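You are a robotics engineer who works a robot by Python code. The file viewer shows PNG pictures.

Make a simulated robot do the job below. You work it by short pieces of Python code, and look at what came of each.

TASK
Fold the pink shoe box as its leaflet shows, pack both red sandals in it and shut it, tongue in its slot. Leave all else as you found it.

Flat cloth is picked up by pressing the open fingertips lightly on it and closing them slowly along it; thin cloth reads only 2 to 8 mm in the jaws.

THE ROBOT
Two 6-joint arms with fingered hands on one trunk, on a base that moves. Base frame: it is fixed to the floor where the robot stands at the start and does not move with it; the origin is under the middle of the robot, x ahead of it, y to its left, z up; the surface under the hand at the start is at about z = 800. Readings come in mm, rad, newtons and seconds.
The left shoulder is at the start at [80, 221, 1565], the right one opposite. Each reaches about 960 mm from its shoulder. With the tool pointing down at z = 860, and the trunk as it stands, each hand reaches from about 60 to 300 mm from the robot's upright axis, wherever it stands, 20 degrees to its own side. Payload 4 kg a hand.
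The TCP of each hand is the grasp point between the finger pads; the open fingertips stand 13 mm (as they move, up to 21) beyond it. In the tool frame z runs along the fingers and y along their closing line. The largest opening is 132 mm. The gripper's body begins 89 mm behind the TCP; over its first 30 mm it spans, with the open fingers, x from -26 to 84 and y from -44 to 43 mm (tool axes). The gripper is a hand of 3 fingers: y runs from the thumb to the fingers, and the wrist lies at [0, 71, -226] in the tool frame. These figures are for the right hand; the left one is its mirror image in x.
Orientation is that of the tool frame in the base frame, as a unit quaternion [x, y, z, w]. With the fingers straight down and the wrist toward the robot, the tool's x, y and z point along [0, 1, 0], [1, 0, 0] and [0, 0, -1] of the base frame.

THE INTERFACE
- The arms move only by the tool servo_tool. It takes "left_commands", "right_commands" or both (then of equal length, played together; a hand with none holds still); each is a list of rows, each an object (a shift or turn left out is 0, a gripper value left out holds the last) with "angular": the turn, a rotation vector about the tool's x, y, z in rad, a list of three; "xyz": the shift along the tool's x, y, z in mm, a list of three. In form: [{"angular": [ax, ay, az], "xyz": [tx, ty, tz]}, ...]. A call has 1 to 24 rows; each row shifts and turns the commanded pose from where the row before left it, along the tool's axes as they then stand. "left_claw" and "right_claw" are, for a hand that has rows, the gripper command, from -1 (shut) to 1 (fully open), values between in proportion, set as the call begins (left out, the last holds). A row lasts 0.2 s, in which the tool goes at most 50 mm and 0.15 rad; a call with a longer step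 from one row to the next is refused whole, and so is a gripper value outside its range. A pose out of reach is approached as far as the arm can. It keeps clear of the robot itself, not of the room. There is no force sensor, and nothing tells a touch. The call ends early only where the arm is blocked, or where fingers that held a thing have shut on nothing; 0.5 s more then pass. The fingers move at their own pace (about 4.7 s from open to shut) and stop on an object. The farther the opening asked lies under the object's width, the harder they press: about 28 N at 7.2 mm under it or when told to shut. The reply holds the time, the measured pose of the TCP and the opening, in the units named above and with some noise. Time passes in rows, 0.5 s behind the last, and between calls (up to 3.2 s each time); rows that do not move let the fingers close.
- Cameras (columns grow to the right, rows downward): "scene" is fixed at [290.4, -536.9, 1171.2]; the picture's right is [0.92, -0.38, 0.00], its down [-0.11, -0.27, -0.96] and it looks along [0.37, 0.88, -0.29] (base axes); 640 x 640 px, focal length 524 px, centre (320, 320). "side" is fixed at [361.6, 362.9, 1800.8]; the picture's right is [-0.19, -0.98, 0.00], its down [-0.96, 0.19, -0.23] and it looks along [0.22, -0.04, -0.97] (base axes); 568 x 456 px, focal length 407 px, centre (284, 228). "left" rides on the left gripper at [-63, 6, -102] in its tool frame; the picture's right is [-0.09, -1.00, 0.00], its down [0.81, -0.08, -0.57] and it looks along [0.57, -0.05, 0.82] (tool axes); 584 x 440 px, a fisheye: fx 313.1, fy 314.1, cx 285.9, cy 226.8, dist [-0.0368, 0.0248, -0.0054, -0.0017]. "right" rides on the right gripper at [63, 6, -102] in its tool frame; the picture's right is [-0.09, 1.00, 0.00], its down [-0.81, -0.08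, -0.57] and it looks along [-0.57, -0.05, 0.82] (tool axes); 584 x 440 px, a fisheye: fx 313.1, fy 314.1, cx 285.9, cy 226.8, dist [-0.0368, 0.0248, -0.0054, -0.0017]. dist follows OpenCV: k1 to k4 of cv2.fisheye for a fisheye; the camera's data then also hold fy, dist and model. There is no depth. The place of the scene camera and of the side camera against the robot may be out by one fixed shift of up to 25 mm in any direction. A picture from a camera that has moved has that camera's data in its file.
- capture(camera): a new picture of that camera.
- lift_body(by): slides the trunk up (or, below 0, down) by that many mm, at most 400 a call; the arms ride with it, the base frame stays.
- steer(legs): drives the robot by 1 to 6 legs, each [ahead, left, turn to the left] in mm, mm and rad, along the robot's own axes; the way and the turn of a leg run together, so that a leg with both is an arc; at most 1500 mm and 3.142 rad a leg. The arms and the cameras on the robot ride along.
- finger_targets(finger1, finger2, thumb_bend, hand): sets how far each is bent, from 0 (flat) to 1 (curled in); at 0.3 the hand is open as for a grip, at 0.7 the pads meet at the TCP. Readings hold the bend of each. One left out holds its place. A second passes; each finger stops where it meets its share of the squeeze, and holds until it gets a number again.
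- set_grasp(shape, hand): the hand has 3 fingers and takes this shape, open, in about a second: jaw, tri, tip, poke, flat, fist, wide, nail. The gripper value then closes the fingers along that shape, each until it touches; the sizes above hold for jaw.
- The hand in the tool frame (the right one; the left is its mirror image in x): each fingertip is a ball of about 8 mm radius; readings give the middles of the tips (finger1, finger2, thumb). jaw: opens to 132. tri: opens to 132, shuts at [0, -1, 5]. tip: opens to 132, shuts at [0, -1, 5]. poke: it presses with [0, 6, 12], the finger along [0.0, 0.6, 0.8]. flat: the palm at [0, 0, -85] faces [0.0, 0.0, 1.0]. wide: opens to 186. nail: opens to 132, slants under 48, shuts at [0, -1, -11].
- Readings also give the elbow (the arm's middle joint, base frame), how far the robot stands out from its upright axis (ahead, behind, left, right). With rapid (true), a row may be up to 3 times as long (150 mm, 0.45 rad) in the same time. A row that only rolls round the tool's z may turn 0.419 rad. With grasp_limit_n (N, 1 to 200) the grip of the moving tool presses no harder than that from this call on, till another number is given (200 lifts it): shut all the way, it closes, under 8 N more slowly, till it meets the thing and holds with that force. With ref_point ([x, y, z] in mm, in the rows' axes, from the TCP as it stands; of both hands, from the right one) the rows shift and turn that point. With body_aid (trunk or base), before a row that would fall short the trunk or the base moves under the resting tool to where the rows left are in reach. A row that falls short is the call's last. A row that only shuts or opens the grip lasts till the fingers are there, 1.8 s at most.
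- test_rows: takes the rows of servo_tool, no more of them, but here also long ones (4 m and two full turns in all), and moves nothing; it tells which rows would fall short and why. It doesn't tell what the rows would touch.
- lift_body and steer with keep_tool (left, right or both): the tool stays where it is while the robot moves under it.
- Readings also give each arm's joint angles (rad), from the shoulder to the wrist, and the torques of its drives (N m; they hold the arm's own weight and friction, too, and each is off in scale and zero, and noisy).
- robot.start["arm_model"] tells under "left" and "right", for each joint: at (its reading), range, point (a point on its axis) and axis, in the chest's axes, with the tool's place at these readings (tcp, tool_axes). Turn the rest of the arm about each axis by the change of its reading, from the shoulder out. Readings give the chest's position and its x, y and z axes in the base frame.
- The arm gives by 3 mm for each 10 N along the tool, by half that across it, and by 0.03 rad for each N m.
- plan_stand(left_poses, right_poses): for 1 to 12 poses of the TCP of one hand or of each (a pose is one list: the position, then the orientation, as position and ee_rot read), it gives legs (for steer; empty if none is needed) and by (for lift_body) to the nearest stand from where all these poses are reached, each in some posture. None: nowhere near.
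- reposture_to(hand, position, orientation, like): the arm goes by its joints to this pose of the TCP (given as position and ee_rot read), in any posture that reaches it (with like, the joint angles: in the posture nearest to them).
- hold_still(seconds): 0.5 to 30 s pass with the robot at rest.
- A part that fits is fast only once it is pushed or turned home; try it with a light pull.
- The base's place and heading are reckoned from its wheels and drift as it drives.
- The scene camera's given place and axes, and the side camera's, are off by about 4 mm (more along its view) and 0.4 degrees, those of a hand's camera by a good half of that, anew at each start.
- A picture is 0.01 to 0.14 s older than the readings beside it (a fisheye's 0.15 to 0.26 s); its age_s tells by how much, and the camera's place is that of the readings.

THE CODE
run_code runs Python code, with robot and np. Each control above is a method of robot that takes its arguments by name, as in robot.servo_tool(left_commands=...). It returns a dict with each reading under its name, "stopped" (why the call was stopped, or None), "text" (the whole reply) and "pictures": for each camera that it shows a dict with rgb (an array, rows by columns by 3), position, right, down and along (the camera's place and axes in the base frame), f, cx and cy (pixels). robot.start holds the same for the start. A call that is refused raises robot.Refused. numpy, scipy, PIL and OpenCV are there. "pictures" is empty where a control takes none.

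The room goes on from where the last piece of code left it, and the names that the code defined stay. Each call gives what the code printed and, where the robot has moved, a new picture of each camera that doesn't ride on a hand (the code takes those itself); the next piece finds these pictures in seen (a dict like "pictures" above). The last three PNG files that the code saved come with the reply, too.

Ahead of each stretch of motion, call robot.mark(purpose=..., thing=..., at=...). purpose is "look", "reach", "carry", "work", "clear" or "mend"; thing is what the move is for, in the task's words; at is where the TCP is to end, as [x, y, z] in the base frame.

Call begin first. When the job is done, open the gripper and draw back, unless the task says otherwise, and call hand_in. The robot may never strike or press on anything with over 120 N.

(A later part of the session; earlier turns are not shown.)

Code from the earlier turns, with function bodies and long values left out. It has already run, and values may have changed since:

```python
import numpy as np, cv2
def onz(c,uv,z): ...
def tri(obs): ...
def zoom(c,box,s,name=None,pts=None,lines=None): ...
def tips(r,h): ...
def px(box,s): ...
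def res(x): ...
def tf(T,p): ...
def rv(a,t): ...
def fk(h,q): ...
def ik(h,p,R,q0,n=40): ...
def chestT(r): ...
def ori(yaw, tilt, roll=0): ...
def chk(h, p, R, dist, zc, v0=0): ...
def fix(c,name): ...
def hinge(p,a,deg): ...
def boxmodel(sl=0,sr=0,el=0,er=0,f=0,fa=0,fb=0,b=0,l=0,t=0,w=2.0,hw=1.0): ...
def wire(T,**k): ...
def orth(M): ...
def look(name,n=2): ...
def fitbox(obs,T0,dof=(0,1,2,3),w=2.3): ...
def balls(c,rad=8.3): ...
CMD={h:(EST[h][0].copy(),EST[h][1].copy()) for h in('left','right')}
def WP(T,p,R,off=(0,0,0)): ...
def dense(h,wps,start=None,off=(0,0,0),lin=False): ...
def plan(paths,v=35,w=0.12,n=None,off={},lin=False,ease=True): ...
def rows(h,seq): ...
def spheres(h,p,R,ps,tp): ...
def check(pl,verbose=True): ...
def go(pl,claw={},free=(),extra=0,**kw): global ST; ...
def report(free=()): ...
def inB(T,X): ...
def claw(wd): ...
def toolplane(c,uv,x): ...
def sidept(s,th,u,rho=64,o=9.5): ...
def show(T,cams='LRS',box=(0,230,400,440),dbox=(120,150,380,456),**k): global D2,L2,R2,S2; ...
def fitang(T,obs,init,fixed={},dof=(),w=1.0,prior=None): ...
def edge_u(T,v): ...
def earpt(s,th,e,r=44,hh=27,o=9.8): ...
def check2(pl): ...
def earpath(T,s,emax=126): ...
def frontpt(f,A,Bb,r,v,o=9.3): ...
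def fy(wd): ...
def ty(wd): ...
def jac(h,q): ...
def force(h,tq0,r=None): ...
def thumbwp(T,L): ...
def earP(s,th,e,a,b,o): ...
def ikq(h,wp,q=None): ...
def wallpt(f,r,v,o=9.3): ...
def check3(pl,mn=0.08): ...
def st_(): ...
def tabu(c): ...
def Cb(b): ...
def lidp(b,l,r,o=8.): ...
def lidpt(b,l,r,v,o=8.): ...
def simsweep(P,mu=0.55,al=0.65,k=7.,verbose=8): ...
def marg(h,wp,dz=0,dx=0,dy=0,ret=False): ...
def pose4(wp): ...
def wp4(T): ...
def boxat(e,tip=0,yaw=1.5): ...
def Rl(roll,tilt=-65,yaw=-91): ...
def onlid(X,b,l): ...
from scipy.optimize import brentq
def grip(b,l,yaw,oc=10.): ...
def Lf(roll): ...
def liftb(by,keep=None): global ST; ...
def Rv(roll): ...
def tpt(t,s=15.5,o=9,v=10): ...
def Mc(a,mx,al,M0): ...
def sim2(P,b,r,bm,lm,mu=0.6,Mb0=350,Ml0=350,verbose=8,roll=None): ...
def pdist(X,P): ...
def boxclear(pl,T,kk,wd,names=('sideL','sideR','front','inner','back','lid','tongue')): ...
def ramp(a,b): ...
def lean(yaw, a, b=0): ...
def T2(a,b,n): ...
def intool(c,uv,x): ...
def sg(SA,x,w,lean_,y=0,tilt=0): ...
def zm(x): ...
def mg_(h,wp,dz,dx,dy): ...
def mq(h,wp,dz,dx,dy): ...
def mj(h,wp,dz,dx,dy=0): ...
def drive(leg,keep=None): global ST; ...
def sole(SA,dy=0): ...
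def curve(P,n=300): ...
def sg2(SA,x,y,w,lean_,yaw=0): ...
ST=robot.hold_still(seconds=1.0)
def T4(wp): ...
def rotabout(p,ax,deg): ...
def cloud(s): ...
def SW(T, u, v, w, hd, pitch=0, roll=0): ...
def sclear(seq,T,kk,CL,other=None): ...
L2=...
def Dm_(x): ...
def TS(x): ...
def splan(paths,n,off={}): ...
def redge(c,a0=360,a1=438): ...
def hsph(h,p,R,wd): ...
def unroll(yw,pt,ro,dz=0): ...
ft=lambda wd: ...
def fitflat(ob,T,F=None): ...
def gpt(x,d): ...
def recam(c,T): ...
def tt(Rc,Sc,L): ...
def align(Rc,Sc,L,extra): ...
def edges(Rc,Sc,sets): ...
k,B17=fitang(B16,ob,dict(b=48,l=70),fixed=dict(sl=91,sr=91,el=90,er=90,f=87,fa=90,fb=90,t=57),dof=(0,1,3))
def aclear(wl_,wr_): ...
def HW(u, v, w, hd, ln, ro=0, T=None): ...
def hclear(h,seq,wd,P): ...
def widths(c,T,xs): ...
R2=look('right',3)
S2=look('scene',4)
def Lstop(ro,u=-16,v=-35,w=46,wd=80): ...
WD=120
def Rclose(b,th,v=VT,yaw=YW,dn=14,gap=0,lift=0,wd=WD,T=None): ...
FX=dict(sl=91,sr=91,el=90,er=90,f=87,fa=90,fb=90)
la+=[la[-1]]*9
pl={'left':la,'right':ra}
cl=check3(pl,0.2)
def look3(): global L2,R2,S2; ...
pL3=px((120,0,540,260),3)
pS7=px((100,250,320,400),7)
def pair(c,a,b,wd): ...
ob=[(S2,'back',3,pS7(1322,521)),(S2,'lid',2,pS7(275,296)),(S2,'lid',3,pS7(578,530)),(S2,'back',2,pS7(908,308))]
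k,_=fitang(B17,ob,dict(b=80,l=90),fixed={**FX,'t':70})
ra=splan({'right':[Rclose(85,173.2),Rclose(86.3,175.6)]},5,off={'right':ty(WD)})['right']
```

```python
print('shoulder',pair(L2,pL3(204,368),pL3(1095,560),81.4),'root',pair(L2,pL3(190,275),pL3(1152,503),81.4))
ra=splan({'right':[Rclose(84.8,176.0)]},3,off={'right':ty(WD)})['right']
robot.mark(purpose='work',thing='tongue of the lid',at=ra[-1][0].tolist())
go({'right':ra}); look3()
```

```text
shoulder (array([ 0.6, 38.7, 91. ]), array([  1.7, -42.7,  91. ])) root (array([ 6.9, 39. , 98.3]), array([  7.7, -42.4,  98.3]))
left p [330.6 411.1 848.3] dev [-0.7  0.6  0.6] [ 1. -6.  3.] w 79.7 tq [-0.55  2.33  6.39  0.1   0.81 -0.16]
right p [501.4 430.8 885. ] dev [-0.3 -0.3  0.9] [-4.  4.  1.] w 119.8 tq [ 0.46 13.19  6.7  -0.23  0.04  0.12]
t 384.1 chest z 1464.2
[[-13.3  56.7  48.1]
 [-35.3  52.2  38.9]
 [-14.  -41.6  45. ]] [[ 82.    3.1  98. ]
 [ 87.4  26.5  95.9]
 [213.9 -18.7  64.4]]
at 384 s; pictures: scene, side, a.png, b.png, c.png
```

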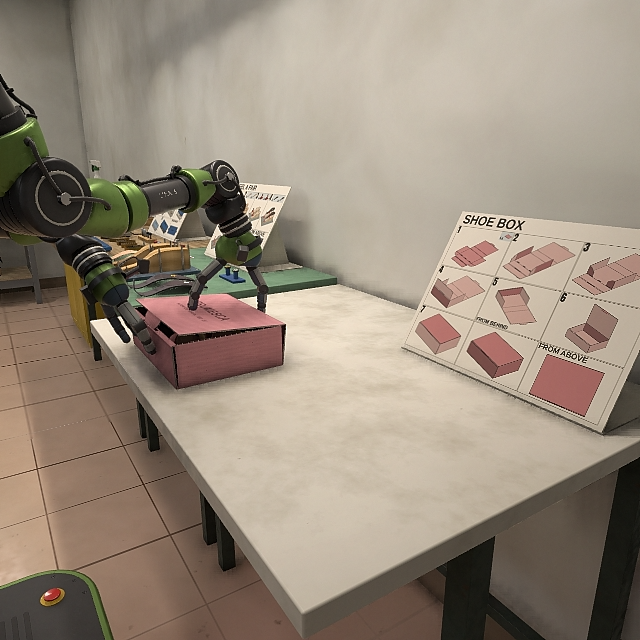

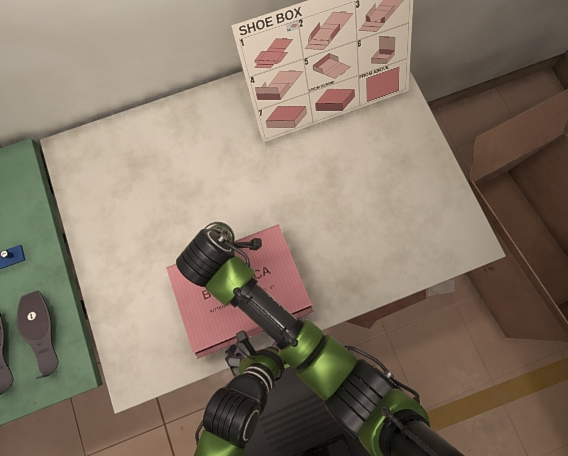

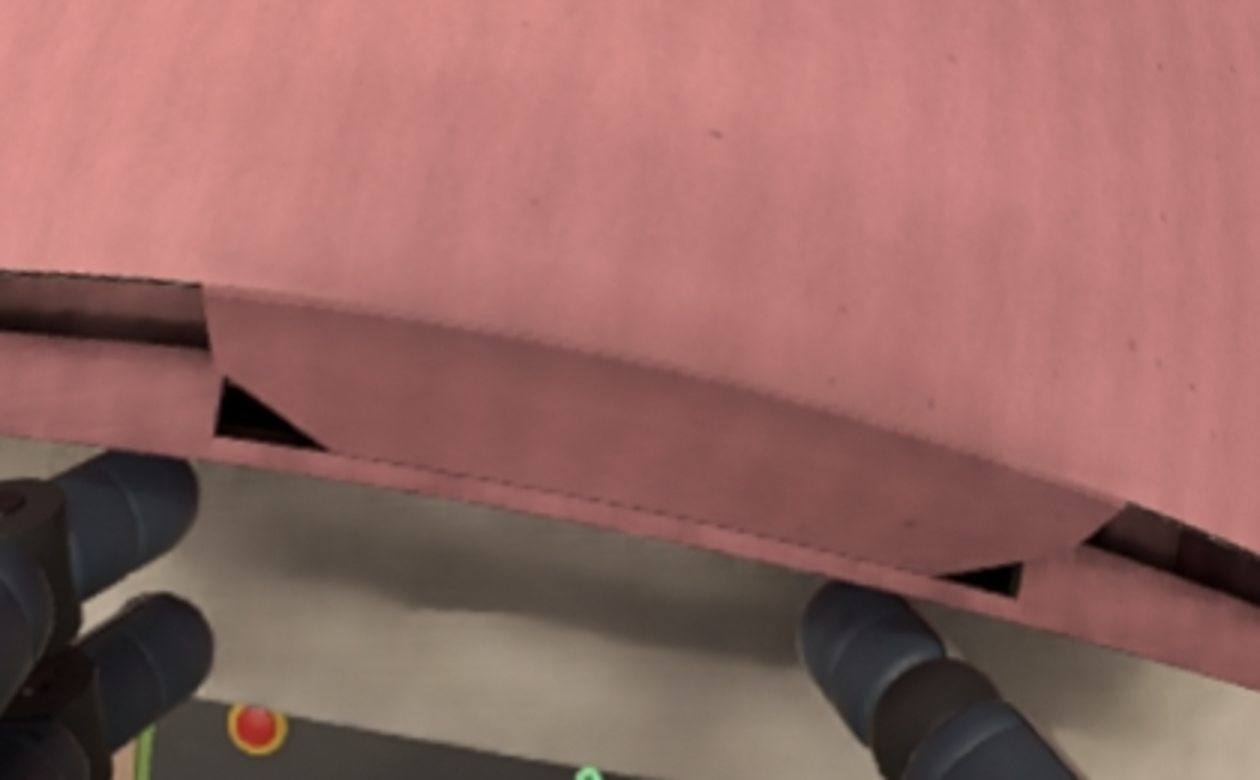

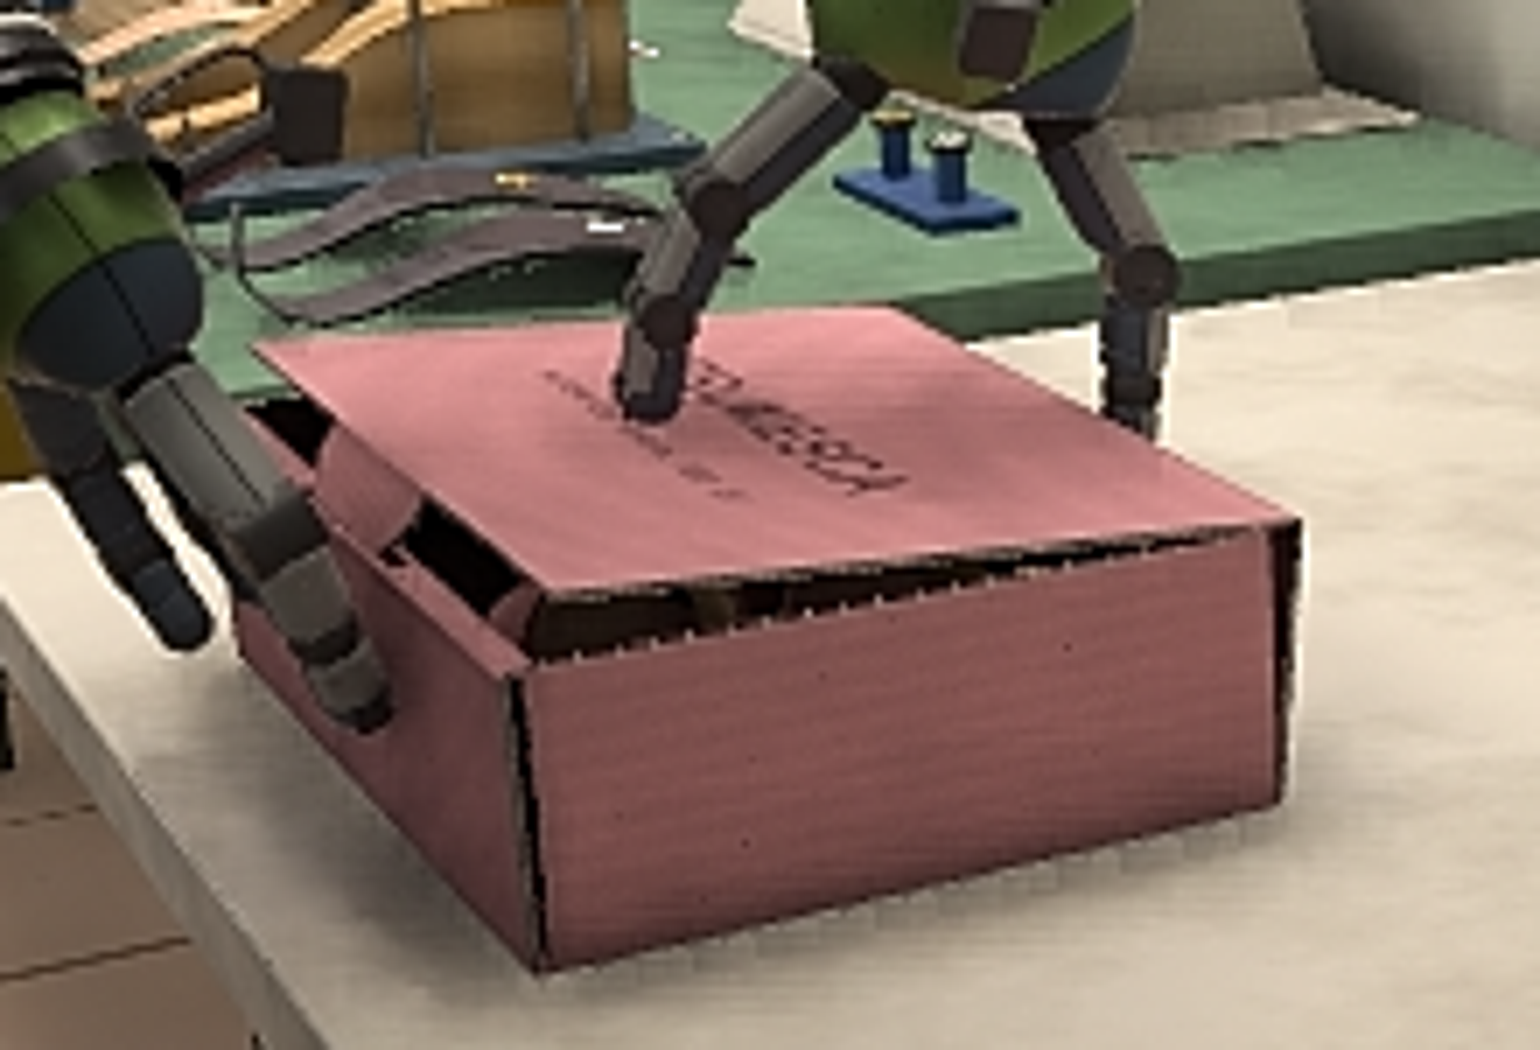

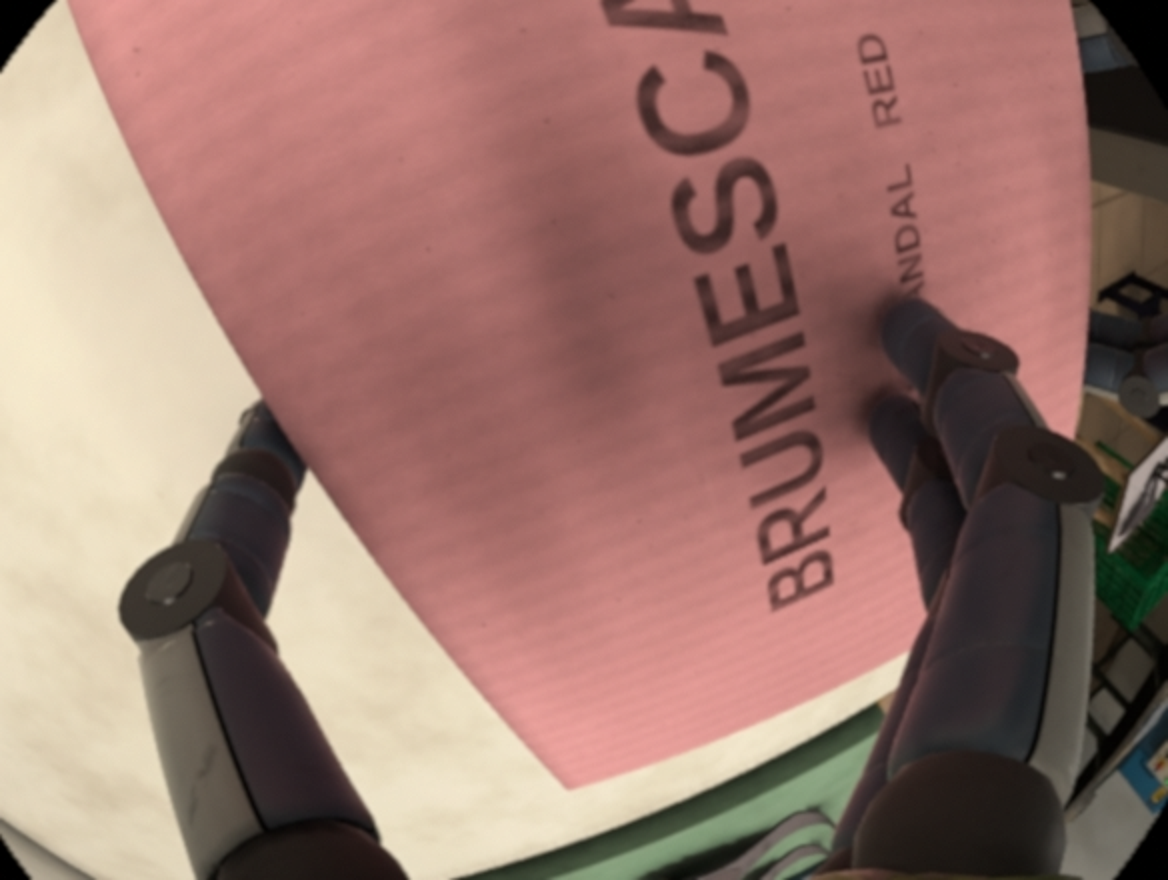

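```python
ra=splan({'right':[Rclose(84.0,176.4),Rclose(84.2,177.5)]},4,off={'right':ty(WD)})['right']
robot.mark(purpose='work',thing='tongue of the lid',at=ra[-1][0].tolist())
go({'right':ra}); look3()
```

```text
left p [330.6 411.1 848.3] dev [-0.7  0.6  0.6] [ 1. -6.  3.] w 79.7 tq [-0.29  2.73  6.14  0.13  0.81 -0.11]
right p [502.4 432.  884.5] dev [0.1 0.8 1.9] [-1.  1. -2.] w 120.1 tq [ 0.18 12.72  5.68 -0.28  0.15  0.01]
t 385.2 chest z 1464.2
[[-13.3  56.7  48.1]
 [-35.3  52.2  38.9]
 [-14.  -41.6  45. ]] [[ 82.8   4.3  95.5]
 [ 89.5  28.3  94. ]
 [216.3 -18.   65.5]]
at 385 s; pictures: scene, side, a.png, b.png, c.png
```

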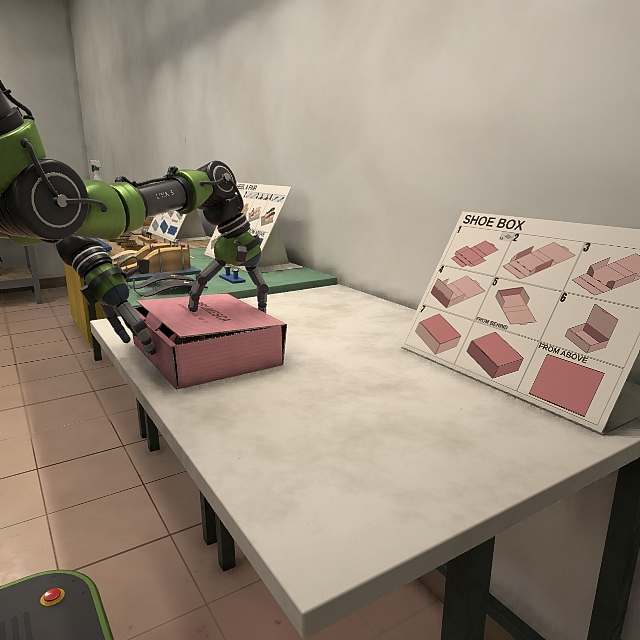

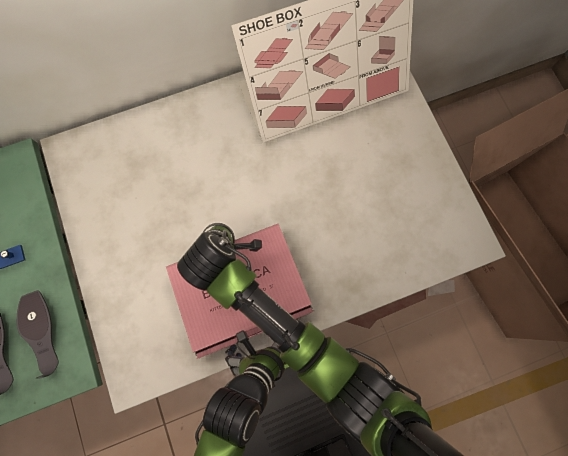

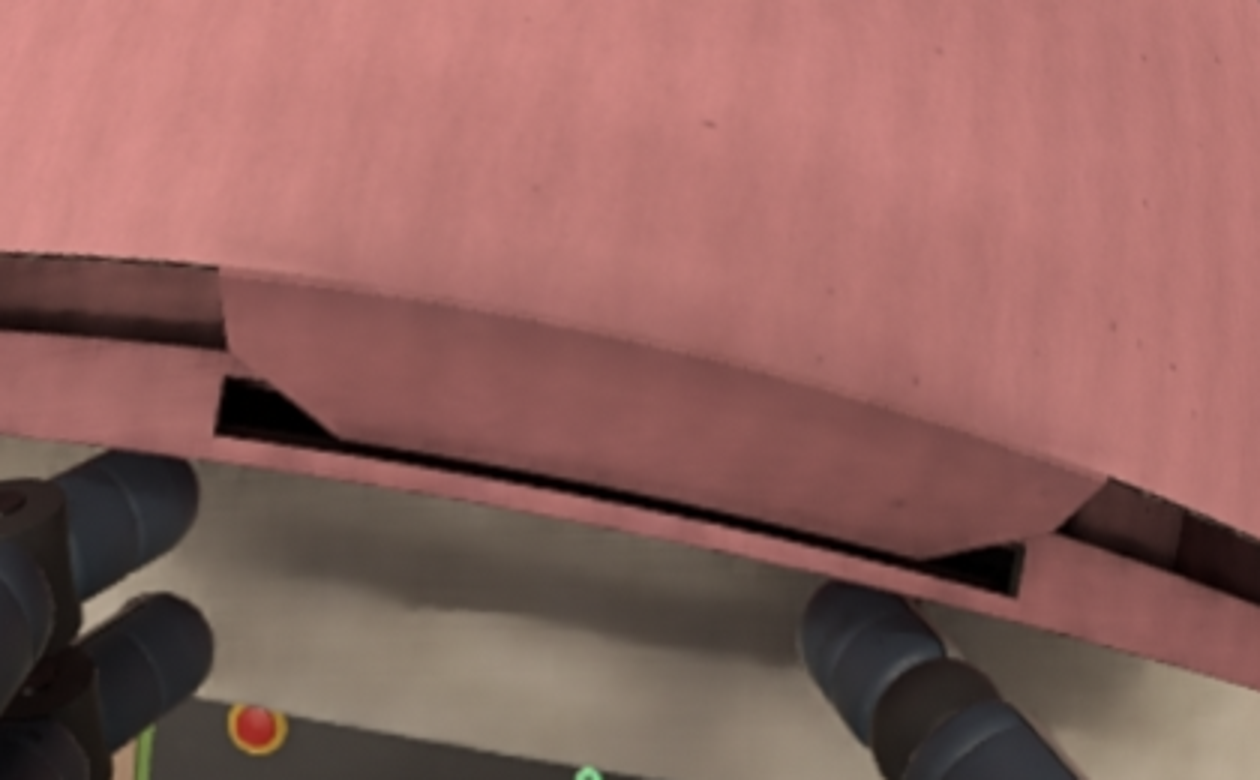

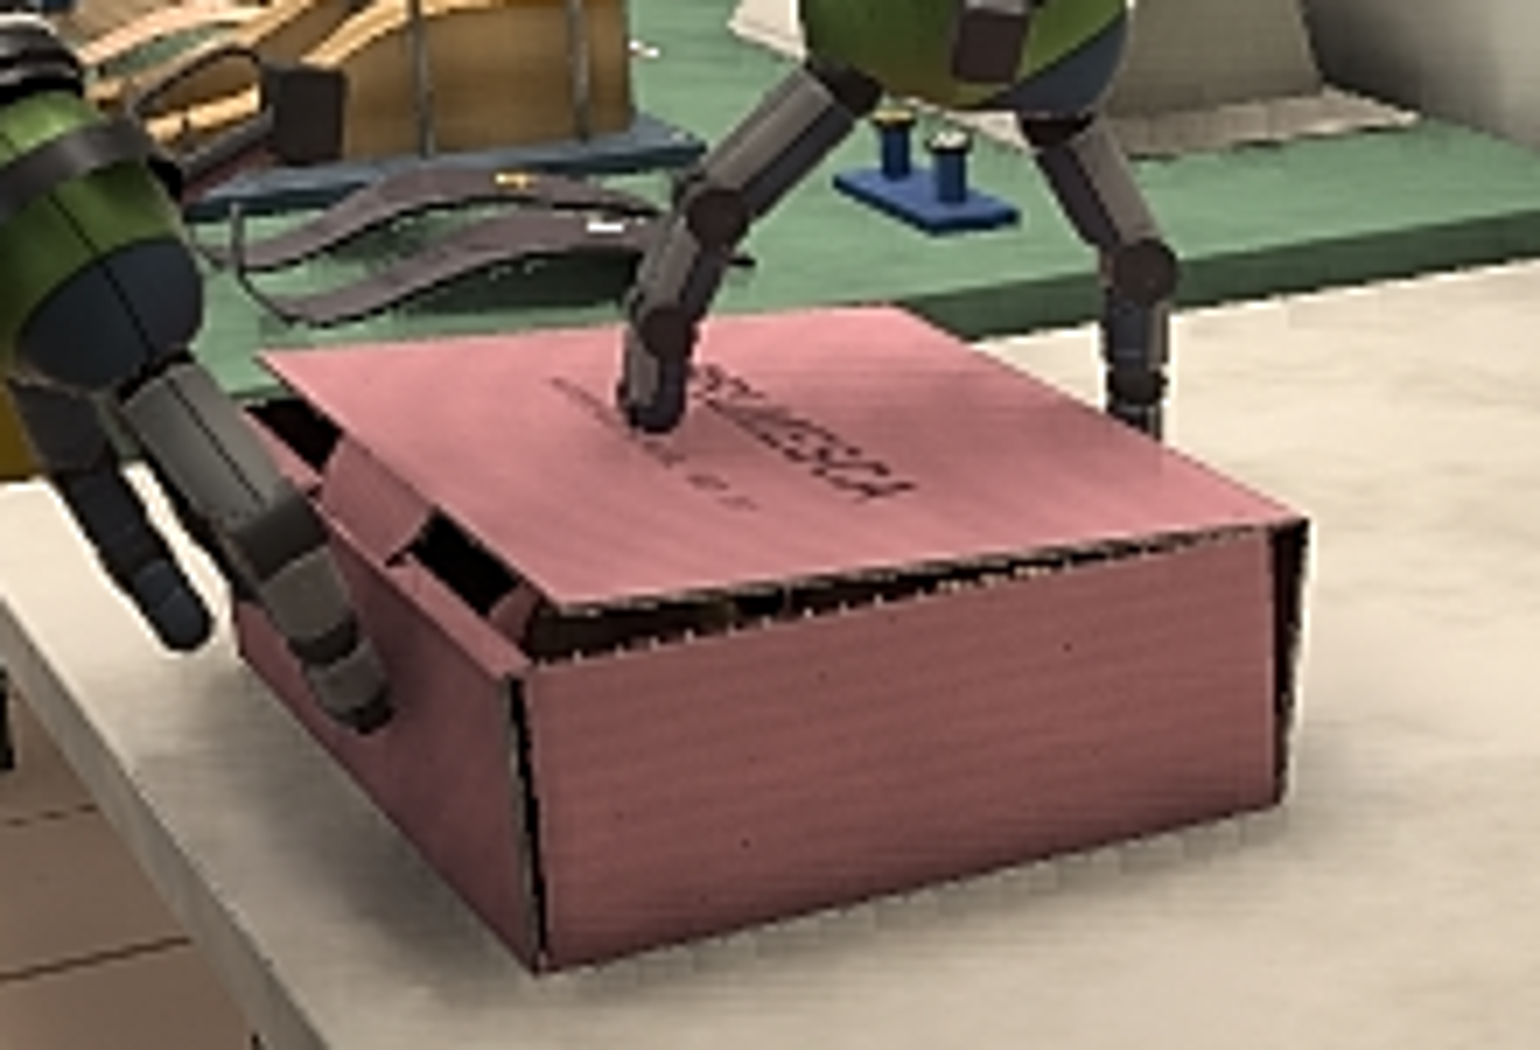

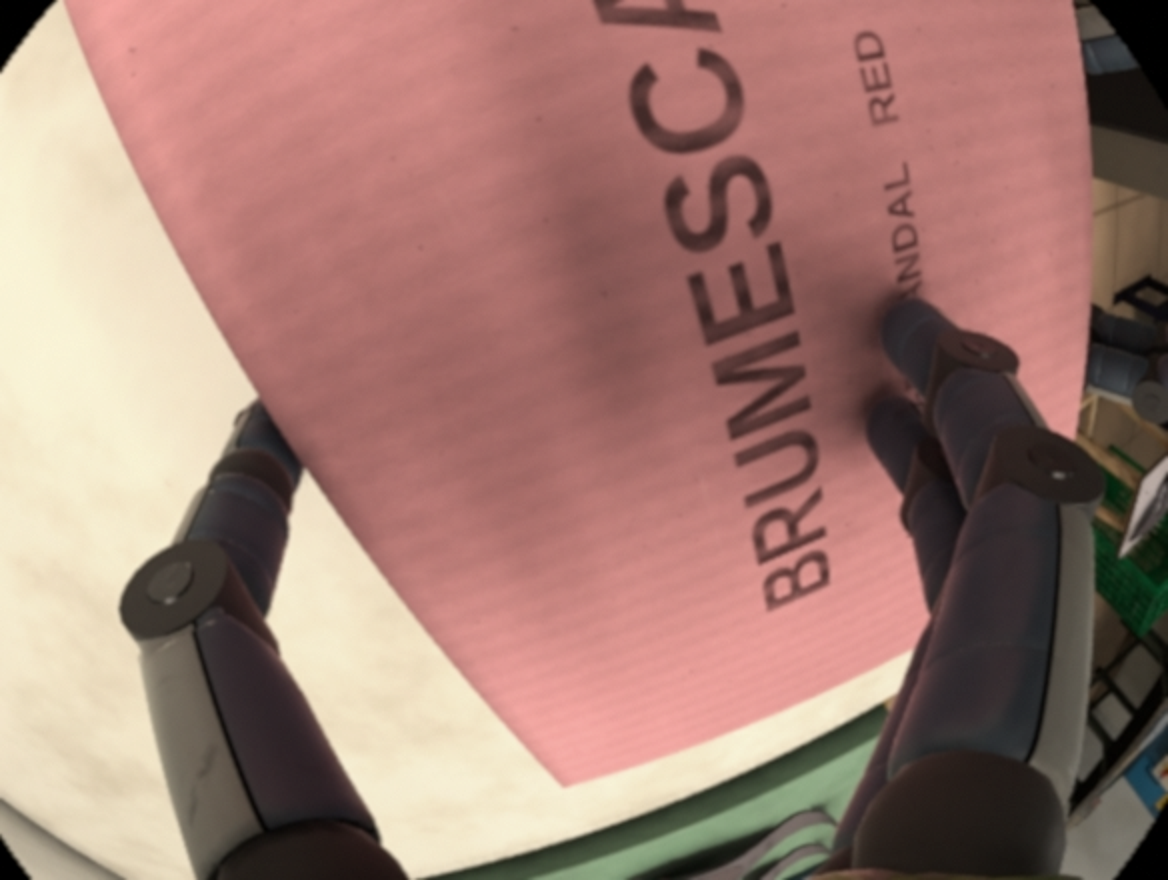

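```python
ra=splan({'right':[Rclose(86,178.8),Rclose(89,180.4)]},6,off={'right':ty(WD)})['right']
robot.mark(purpose='work',thing='tongue of the lid',at=ra[-1][0].tolist())
go({'right':ra}); look3()
```

```text
left p [330.5 411.1 848.2] dev [-0.8  0.6  0.5] [ 1. -6.  3.] w 79.7 tq [-0.38  2.8   6.6   0.01  0.78 -0.19]
right p [497.2 430.9 883.5] dev [1.4 0.8 3.3] [ 2. 10. -1.] w 121.8 tq [-1.27  9.48  4.78 -0.27 -0.06 -0.12]
t 387.1 chest z 1464.3
[[-13.4  56.8  48. ]
 [-35.4  52.3  38.8]
 [-14.1 -41.6  44.9]] [[ 77.1   4.   91.5]
 [ 82.5  27.9  90.8]
 [212.2 -17.8  67.2]]
at 387 s; pictures: scene, side, a.png, b.png, c.png
```

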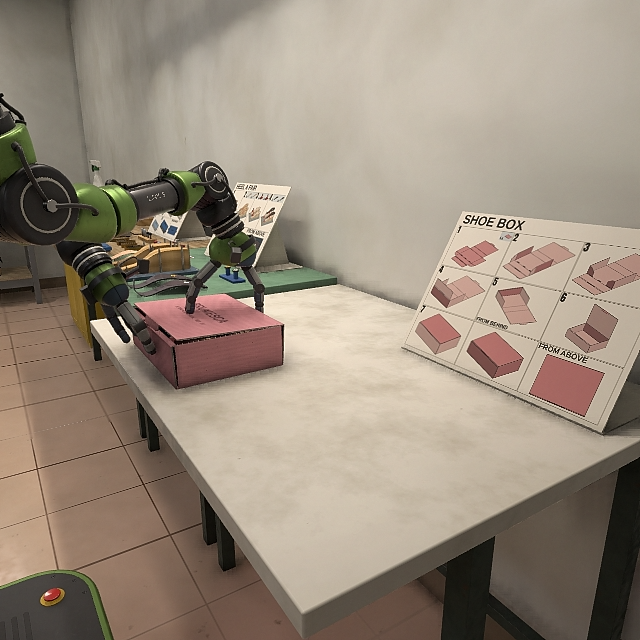

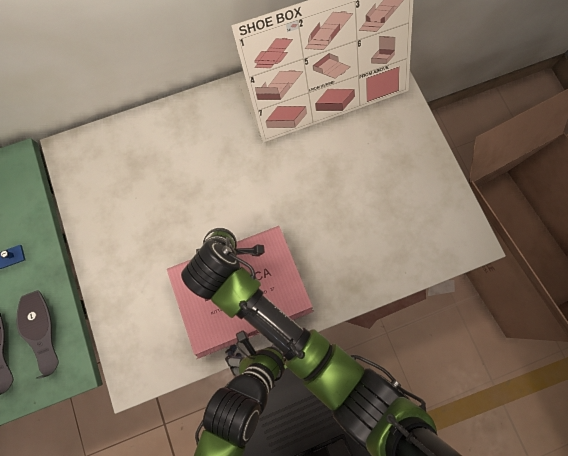

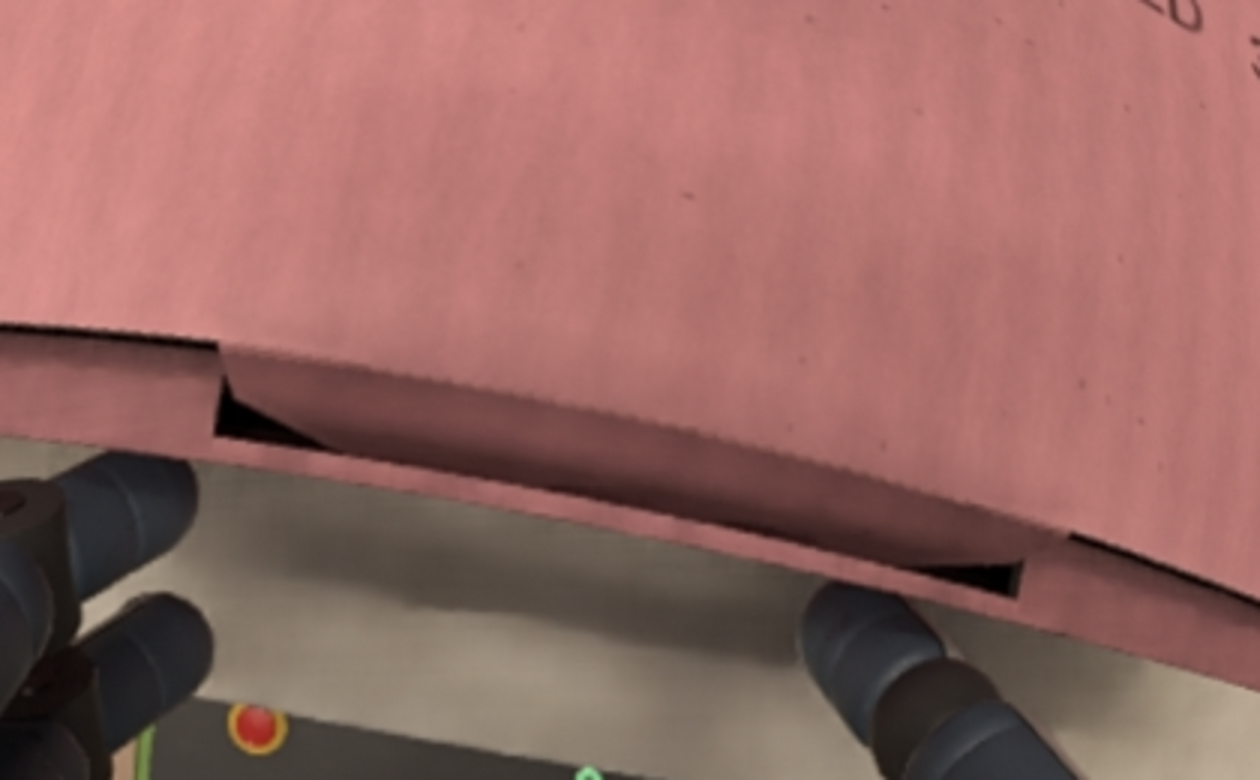

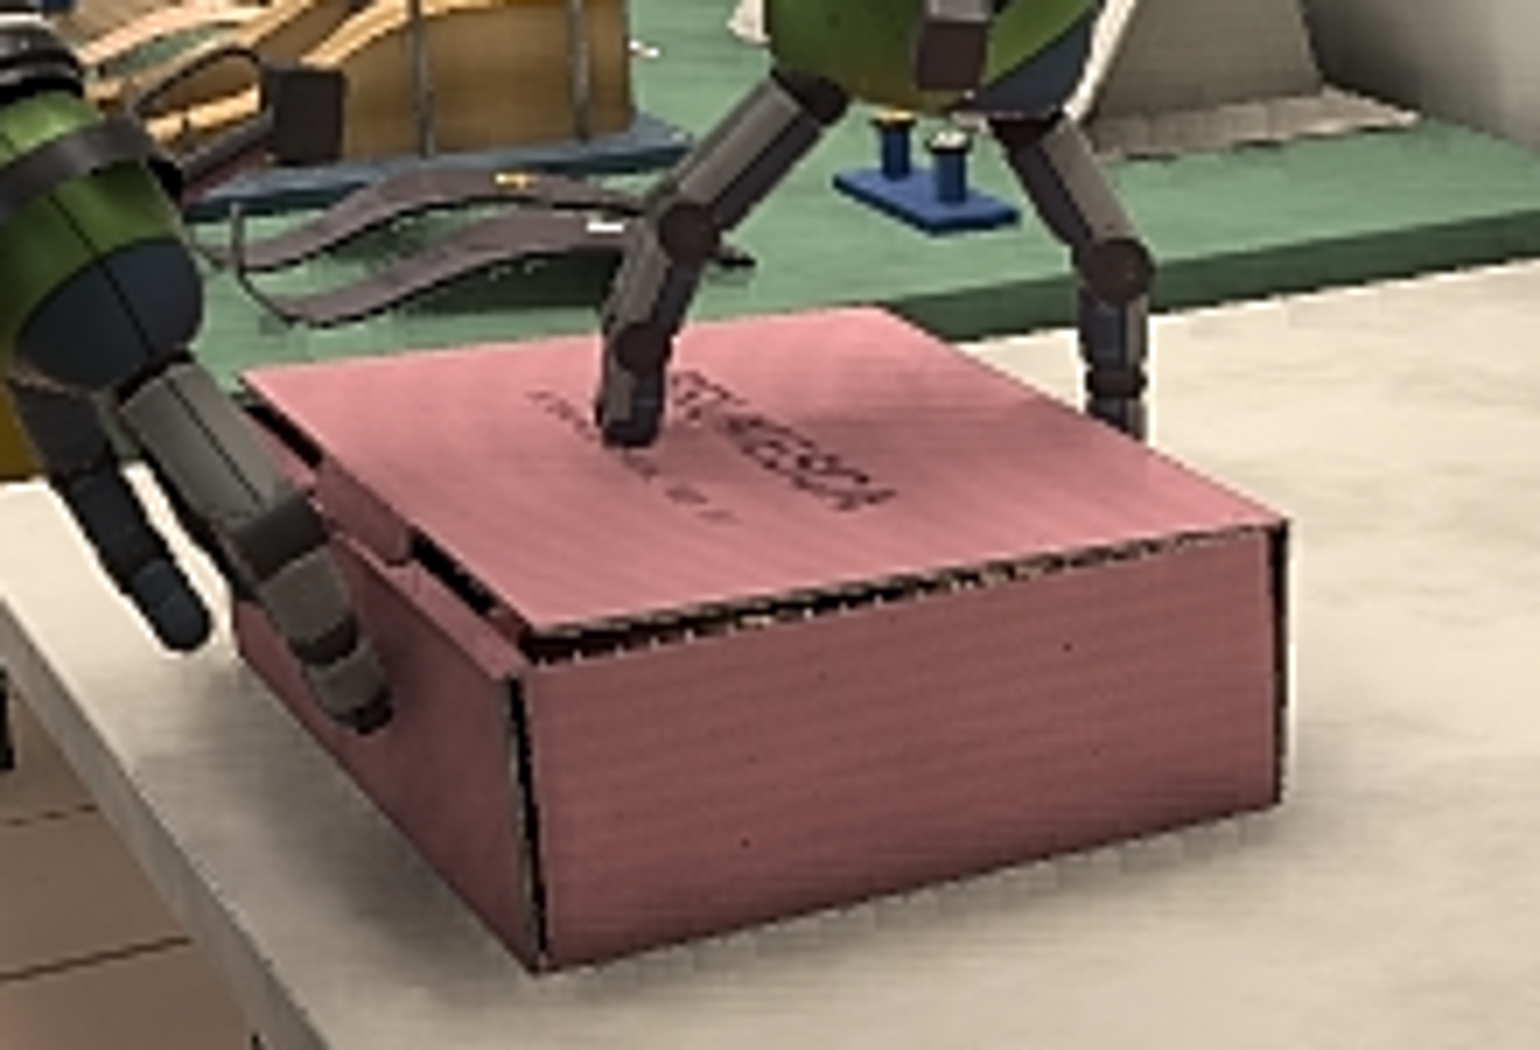

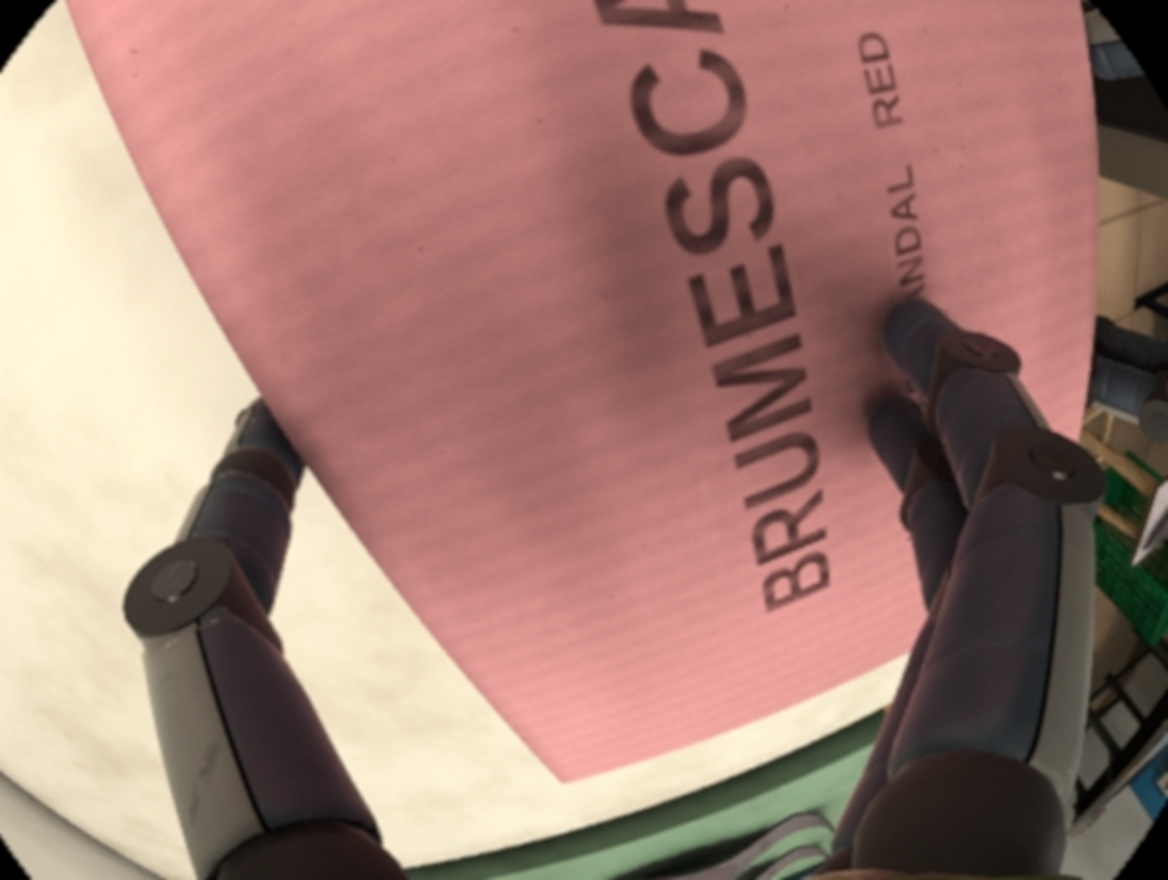

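```python
TQR=np.array([0.3,12.6,6.9,-0.2,0.0,0.0])
print(force('right',TQR))
ra=splan({'right':[Rclose(93.3,182.7)]},5,off={'right':ty(WD)})['right']
robot.mark(purpose='work',thing='lid of the pink shoe box',at=ra[-1][0].tolist())
go({'right':ra}); look3(); print(force('right',TQR))
```

```text
[-0.27  0.19 -5.79]
left p [330.3 411.1 848.2] dev [-1.   0.6  0.5] [ 0. -2.  4.] w 79.8 tq [-0.24  2.56  6.44 -0.2   1.01 -0.22]
right p [491.6 428.4 882.5] dev [ 1.6 -0.8  4.7] [ 8. 15. -1.] w 120.1 tq [-0.78  6.78  2.6   0.12 -0.86 -0.07]
t 388.5 chest z 1464.3
[[-13.6  56.8  48. ]
 [-35.6  52.3  38.9]
 [-14.3 -41.6  44.8]] [[ 70.9   2.4  88.1]
 [ 78.   25.7  87.3]
 [206.6 -19.1  68.2]]
[-2.74 -0.21 -9.52]
at 389 s; pictures: scene, side, a.png, b.png, c.png
```

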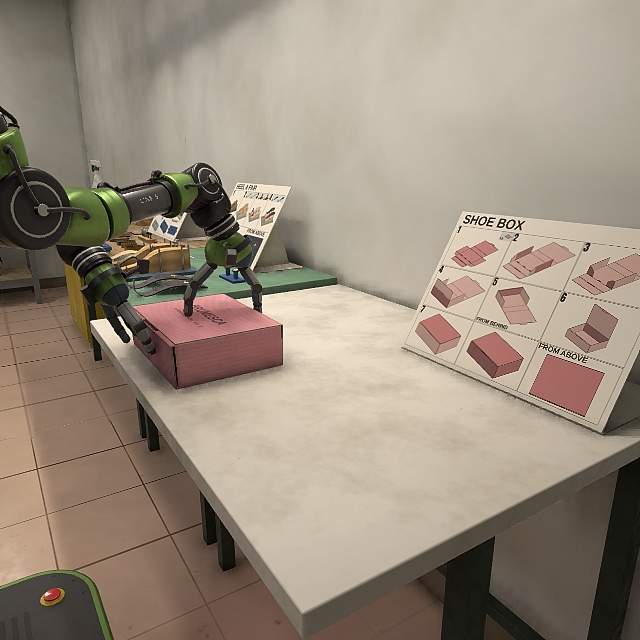

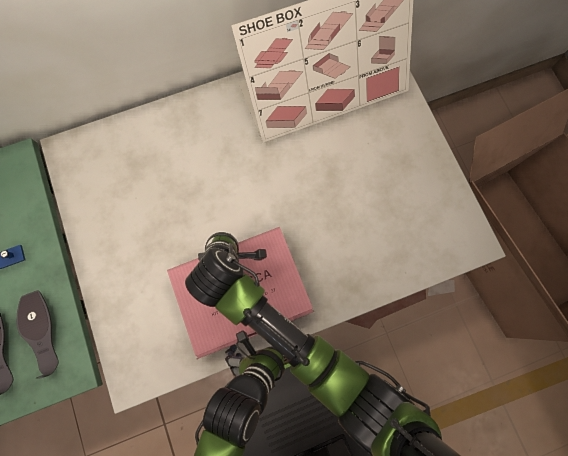

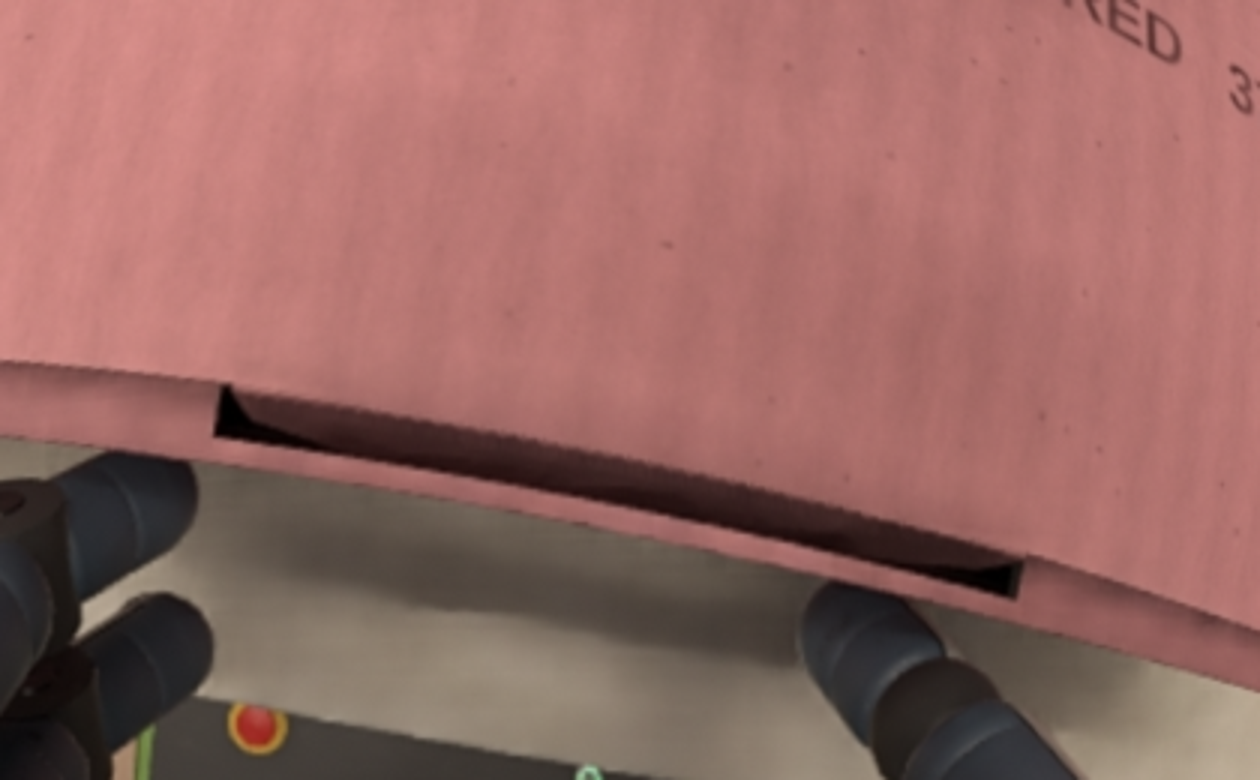

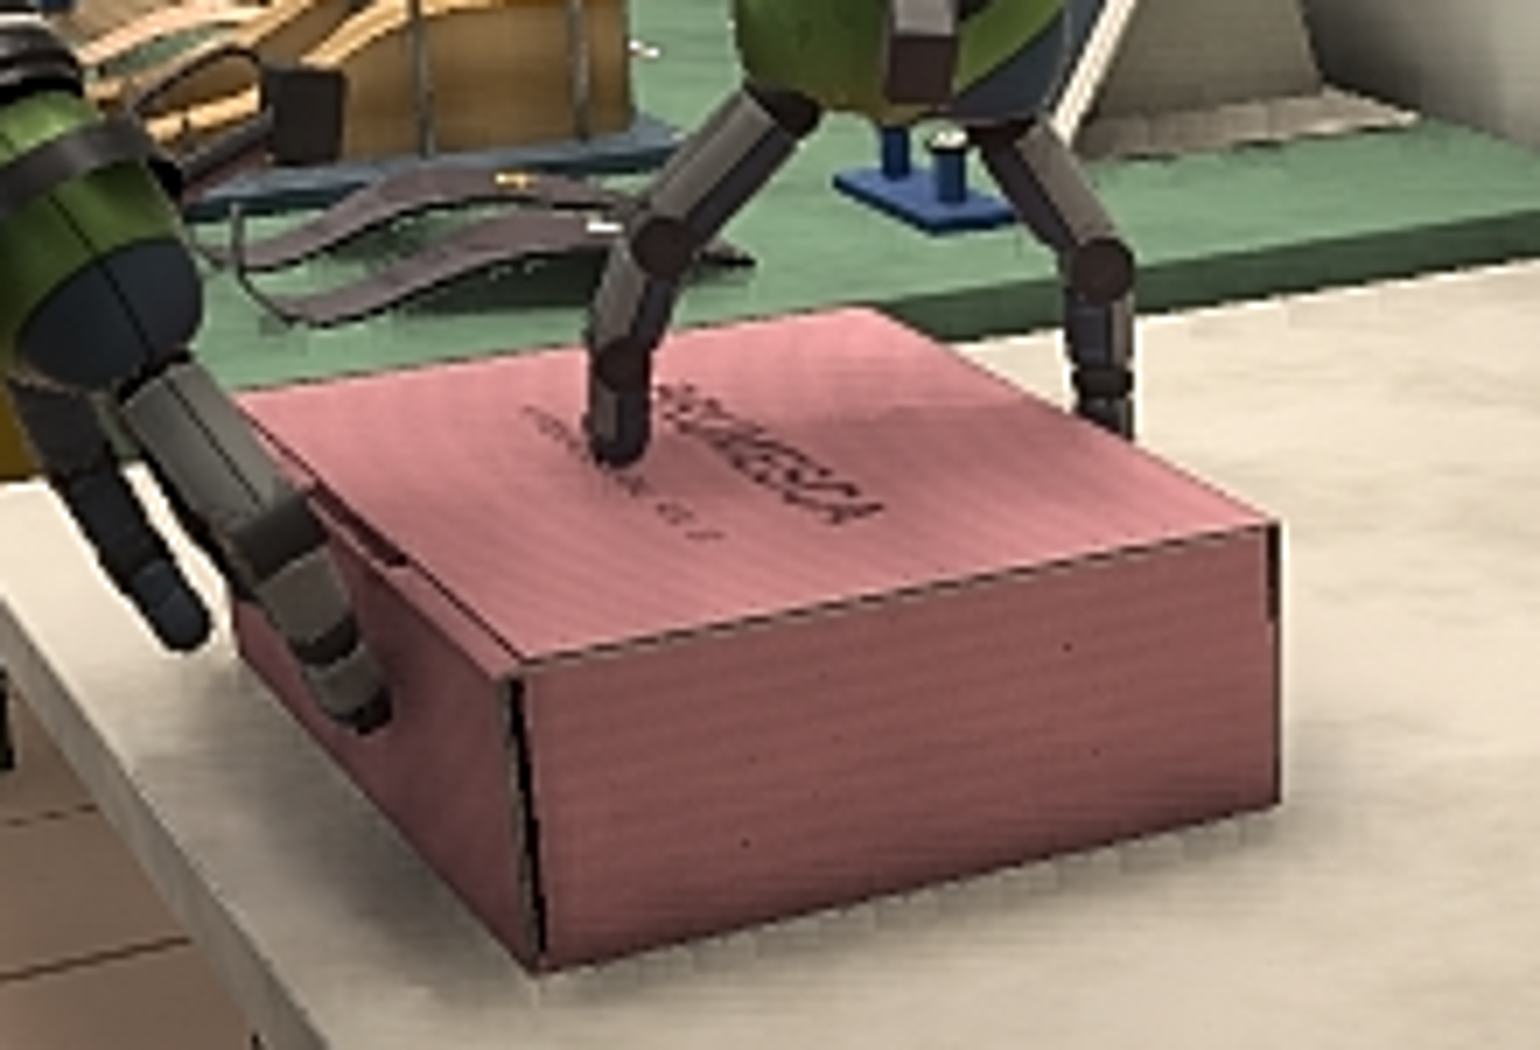

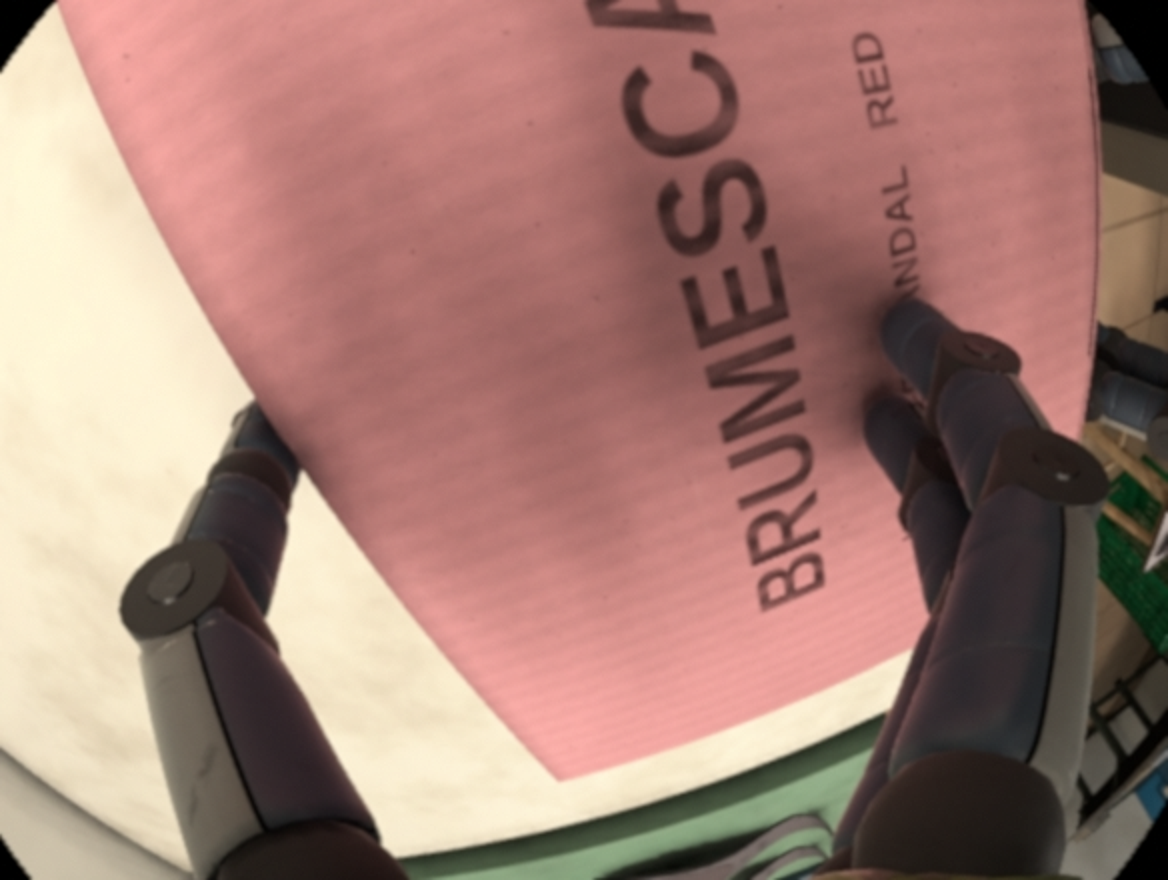

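```python
look3()
print(force('right',TQR))
p0,R0=CMD['right']
print(inB(B17,p0[None]))
for wp in [Rclose(90,181,gap=6,lift=4),Rclose(90,178,gap=12,lift=25,dn=-10)]:
    print(inB(B17,wp[0][None]).round(1), marg('right',wp))
print(ST['right_joint angles'],ST['left_joint angles'])
print(ST['text'])
```

```text
[[-13.6  56.8  48. ]
 [-35.6  52.3  38.9]
 [-14.3 -41.6  44.8]] [[ 70.9   2.4  88.1]
 [ 78.   25.7  87.3]
 [206.6 -19.1  68.2]]
[-2.74 -0.21 -9.52]
[[138.89  -1.31  77.81]]
[[149.9  -1.3  81.7]]  0.60/5
[[156.5  -1.3 106.6]]  0.56/5
[-0.496, 0.215, 0.0, 1.497, -0.396, -1.321, -2.374] [-0.724, -0.353, 0.0, 1.913, 0.316, -0.829, 2.119]
time: 388.5
left_position: [330.3, 411.1, 848.2]
left_ee_rot: [-0.134, 0.972, 0.026, 0.19]
left_grip_width: 79.8
left_shape: jaw
left_bend: [0.46, 0.46, 0.46]
left_fingertips: [[-12.2, 48.3, 5.2], [11.9, 46.2, 5.2], [-0.6, -49.4, 3.9]]
left_joint angles: [-0.724, -0.353, 0.0, 1.913, 0.316, -0.829, 2.119]
left_joint torques: [-0.24, 2.56, 1.07, 6.44, -0.2, 1.01, -0.22]
left_elbow: [-64.1, 632.9, 1100.6]
right_position: [491.6, 428.4, 882.5]
right_ee_rot: [-0.677, 0.732, 0.045, -0.059]
right_grip_width: 120.1
right_shape: jaw
right_bend: [0.34, 0.34, 0.33]
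right_fingertips: [[12.2, 68.5, 4.8], [-12.1, 67.2, 4.7], [0.0, -69.7, 4.2]]
right_joint angles: [-0.496, 0.215, 0.0, 1.497, -0.396, -1.321, -2.374]
right_joint torques: [-0.78, 6.78, -0.69, 2.6, 0.12, -0.86, -0.07]
right_elbow: [184.6, 222.0, 1109.0]
right joints allow a turn about the tool's z of: [1.222, -0.524]
trunk travel left (down, up): [-717.0, 123.0]
robot x, y, heading: [-24.3, 351.3, 0.178]
stands out: [605.0, 290.0, 356.0, 317.0]
chest position: [-21.8, 353.7, 1464.3]
chest axes: [[0.9839, 0.1789, -0.0015], [-0.1789, 0.9839, -0.0003], [0.0014, 0.0006, 1.0]]
at 389 s; pictures: a.png, b.png, c.png
```

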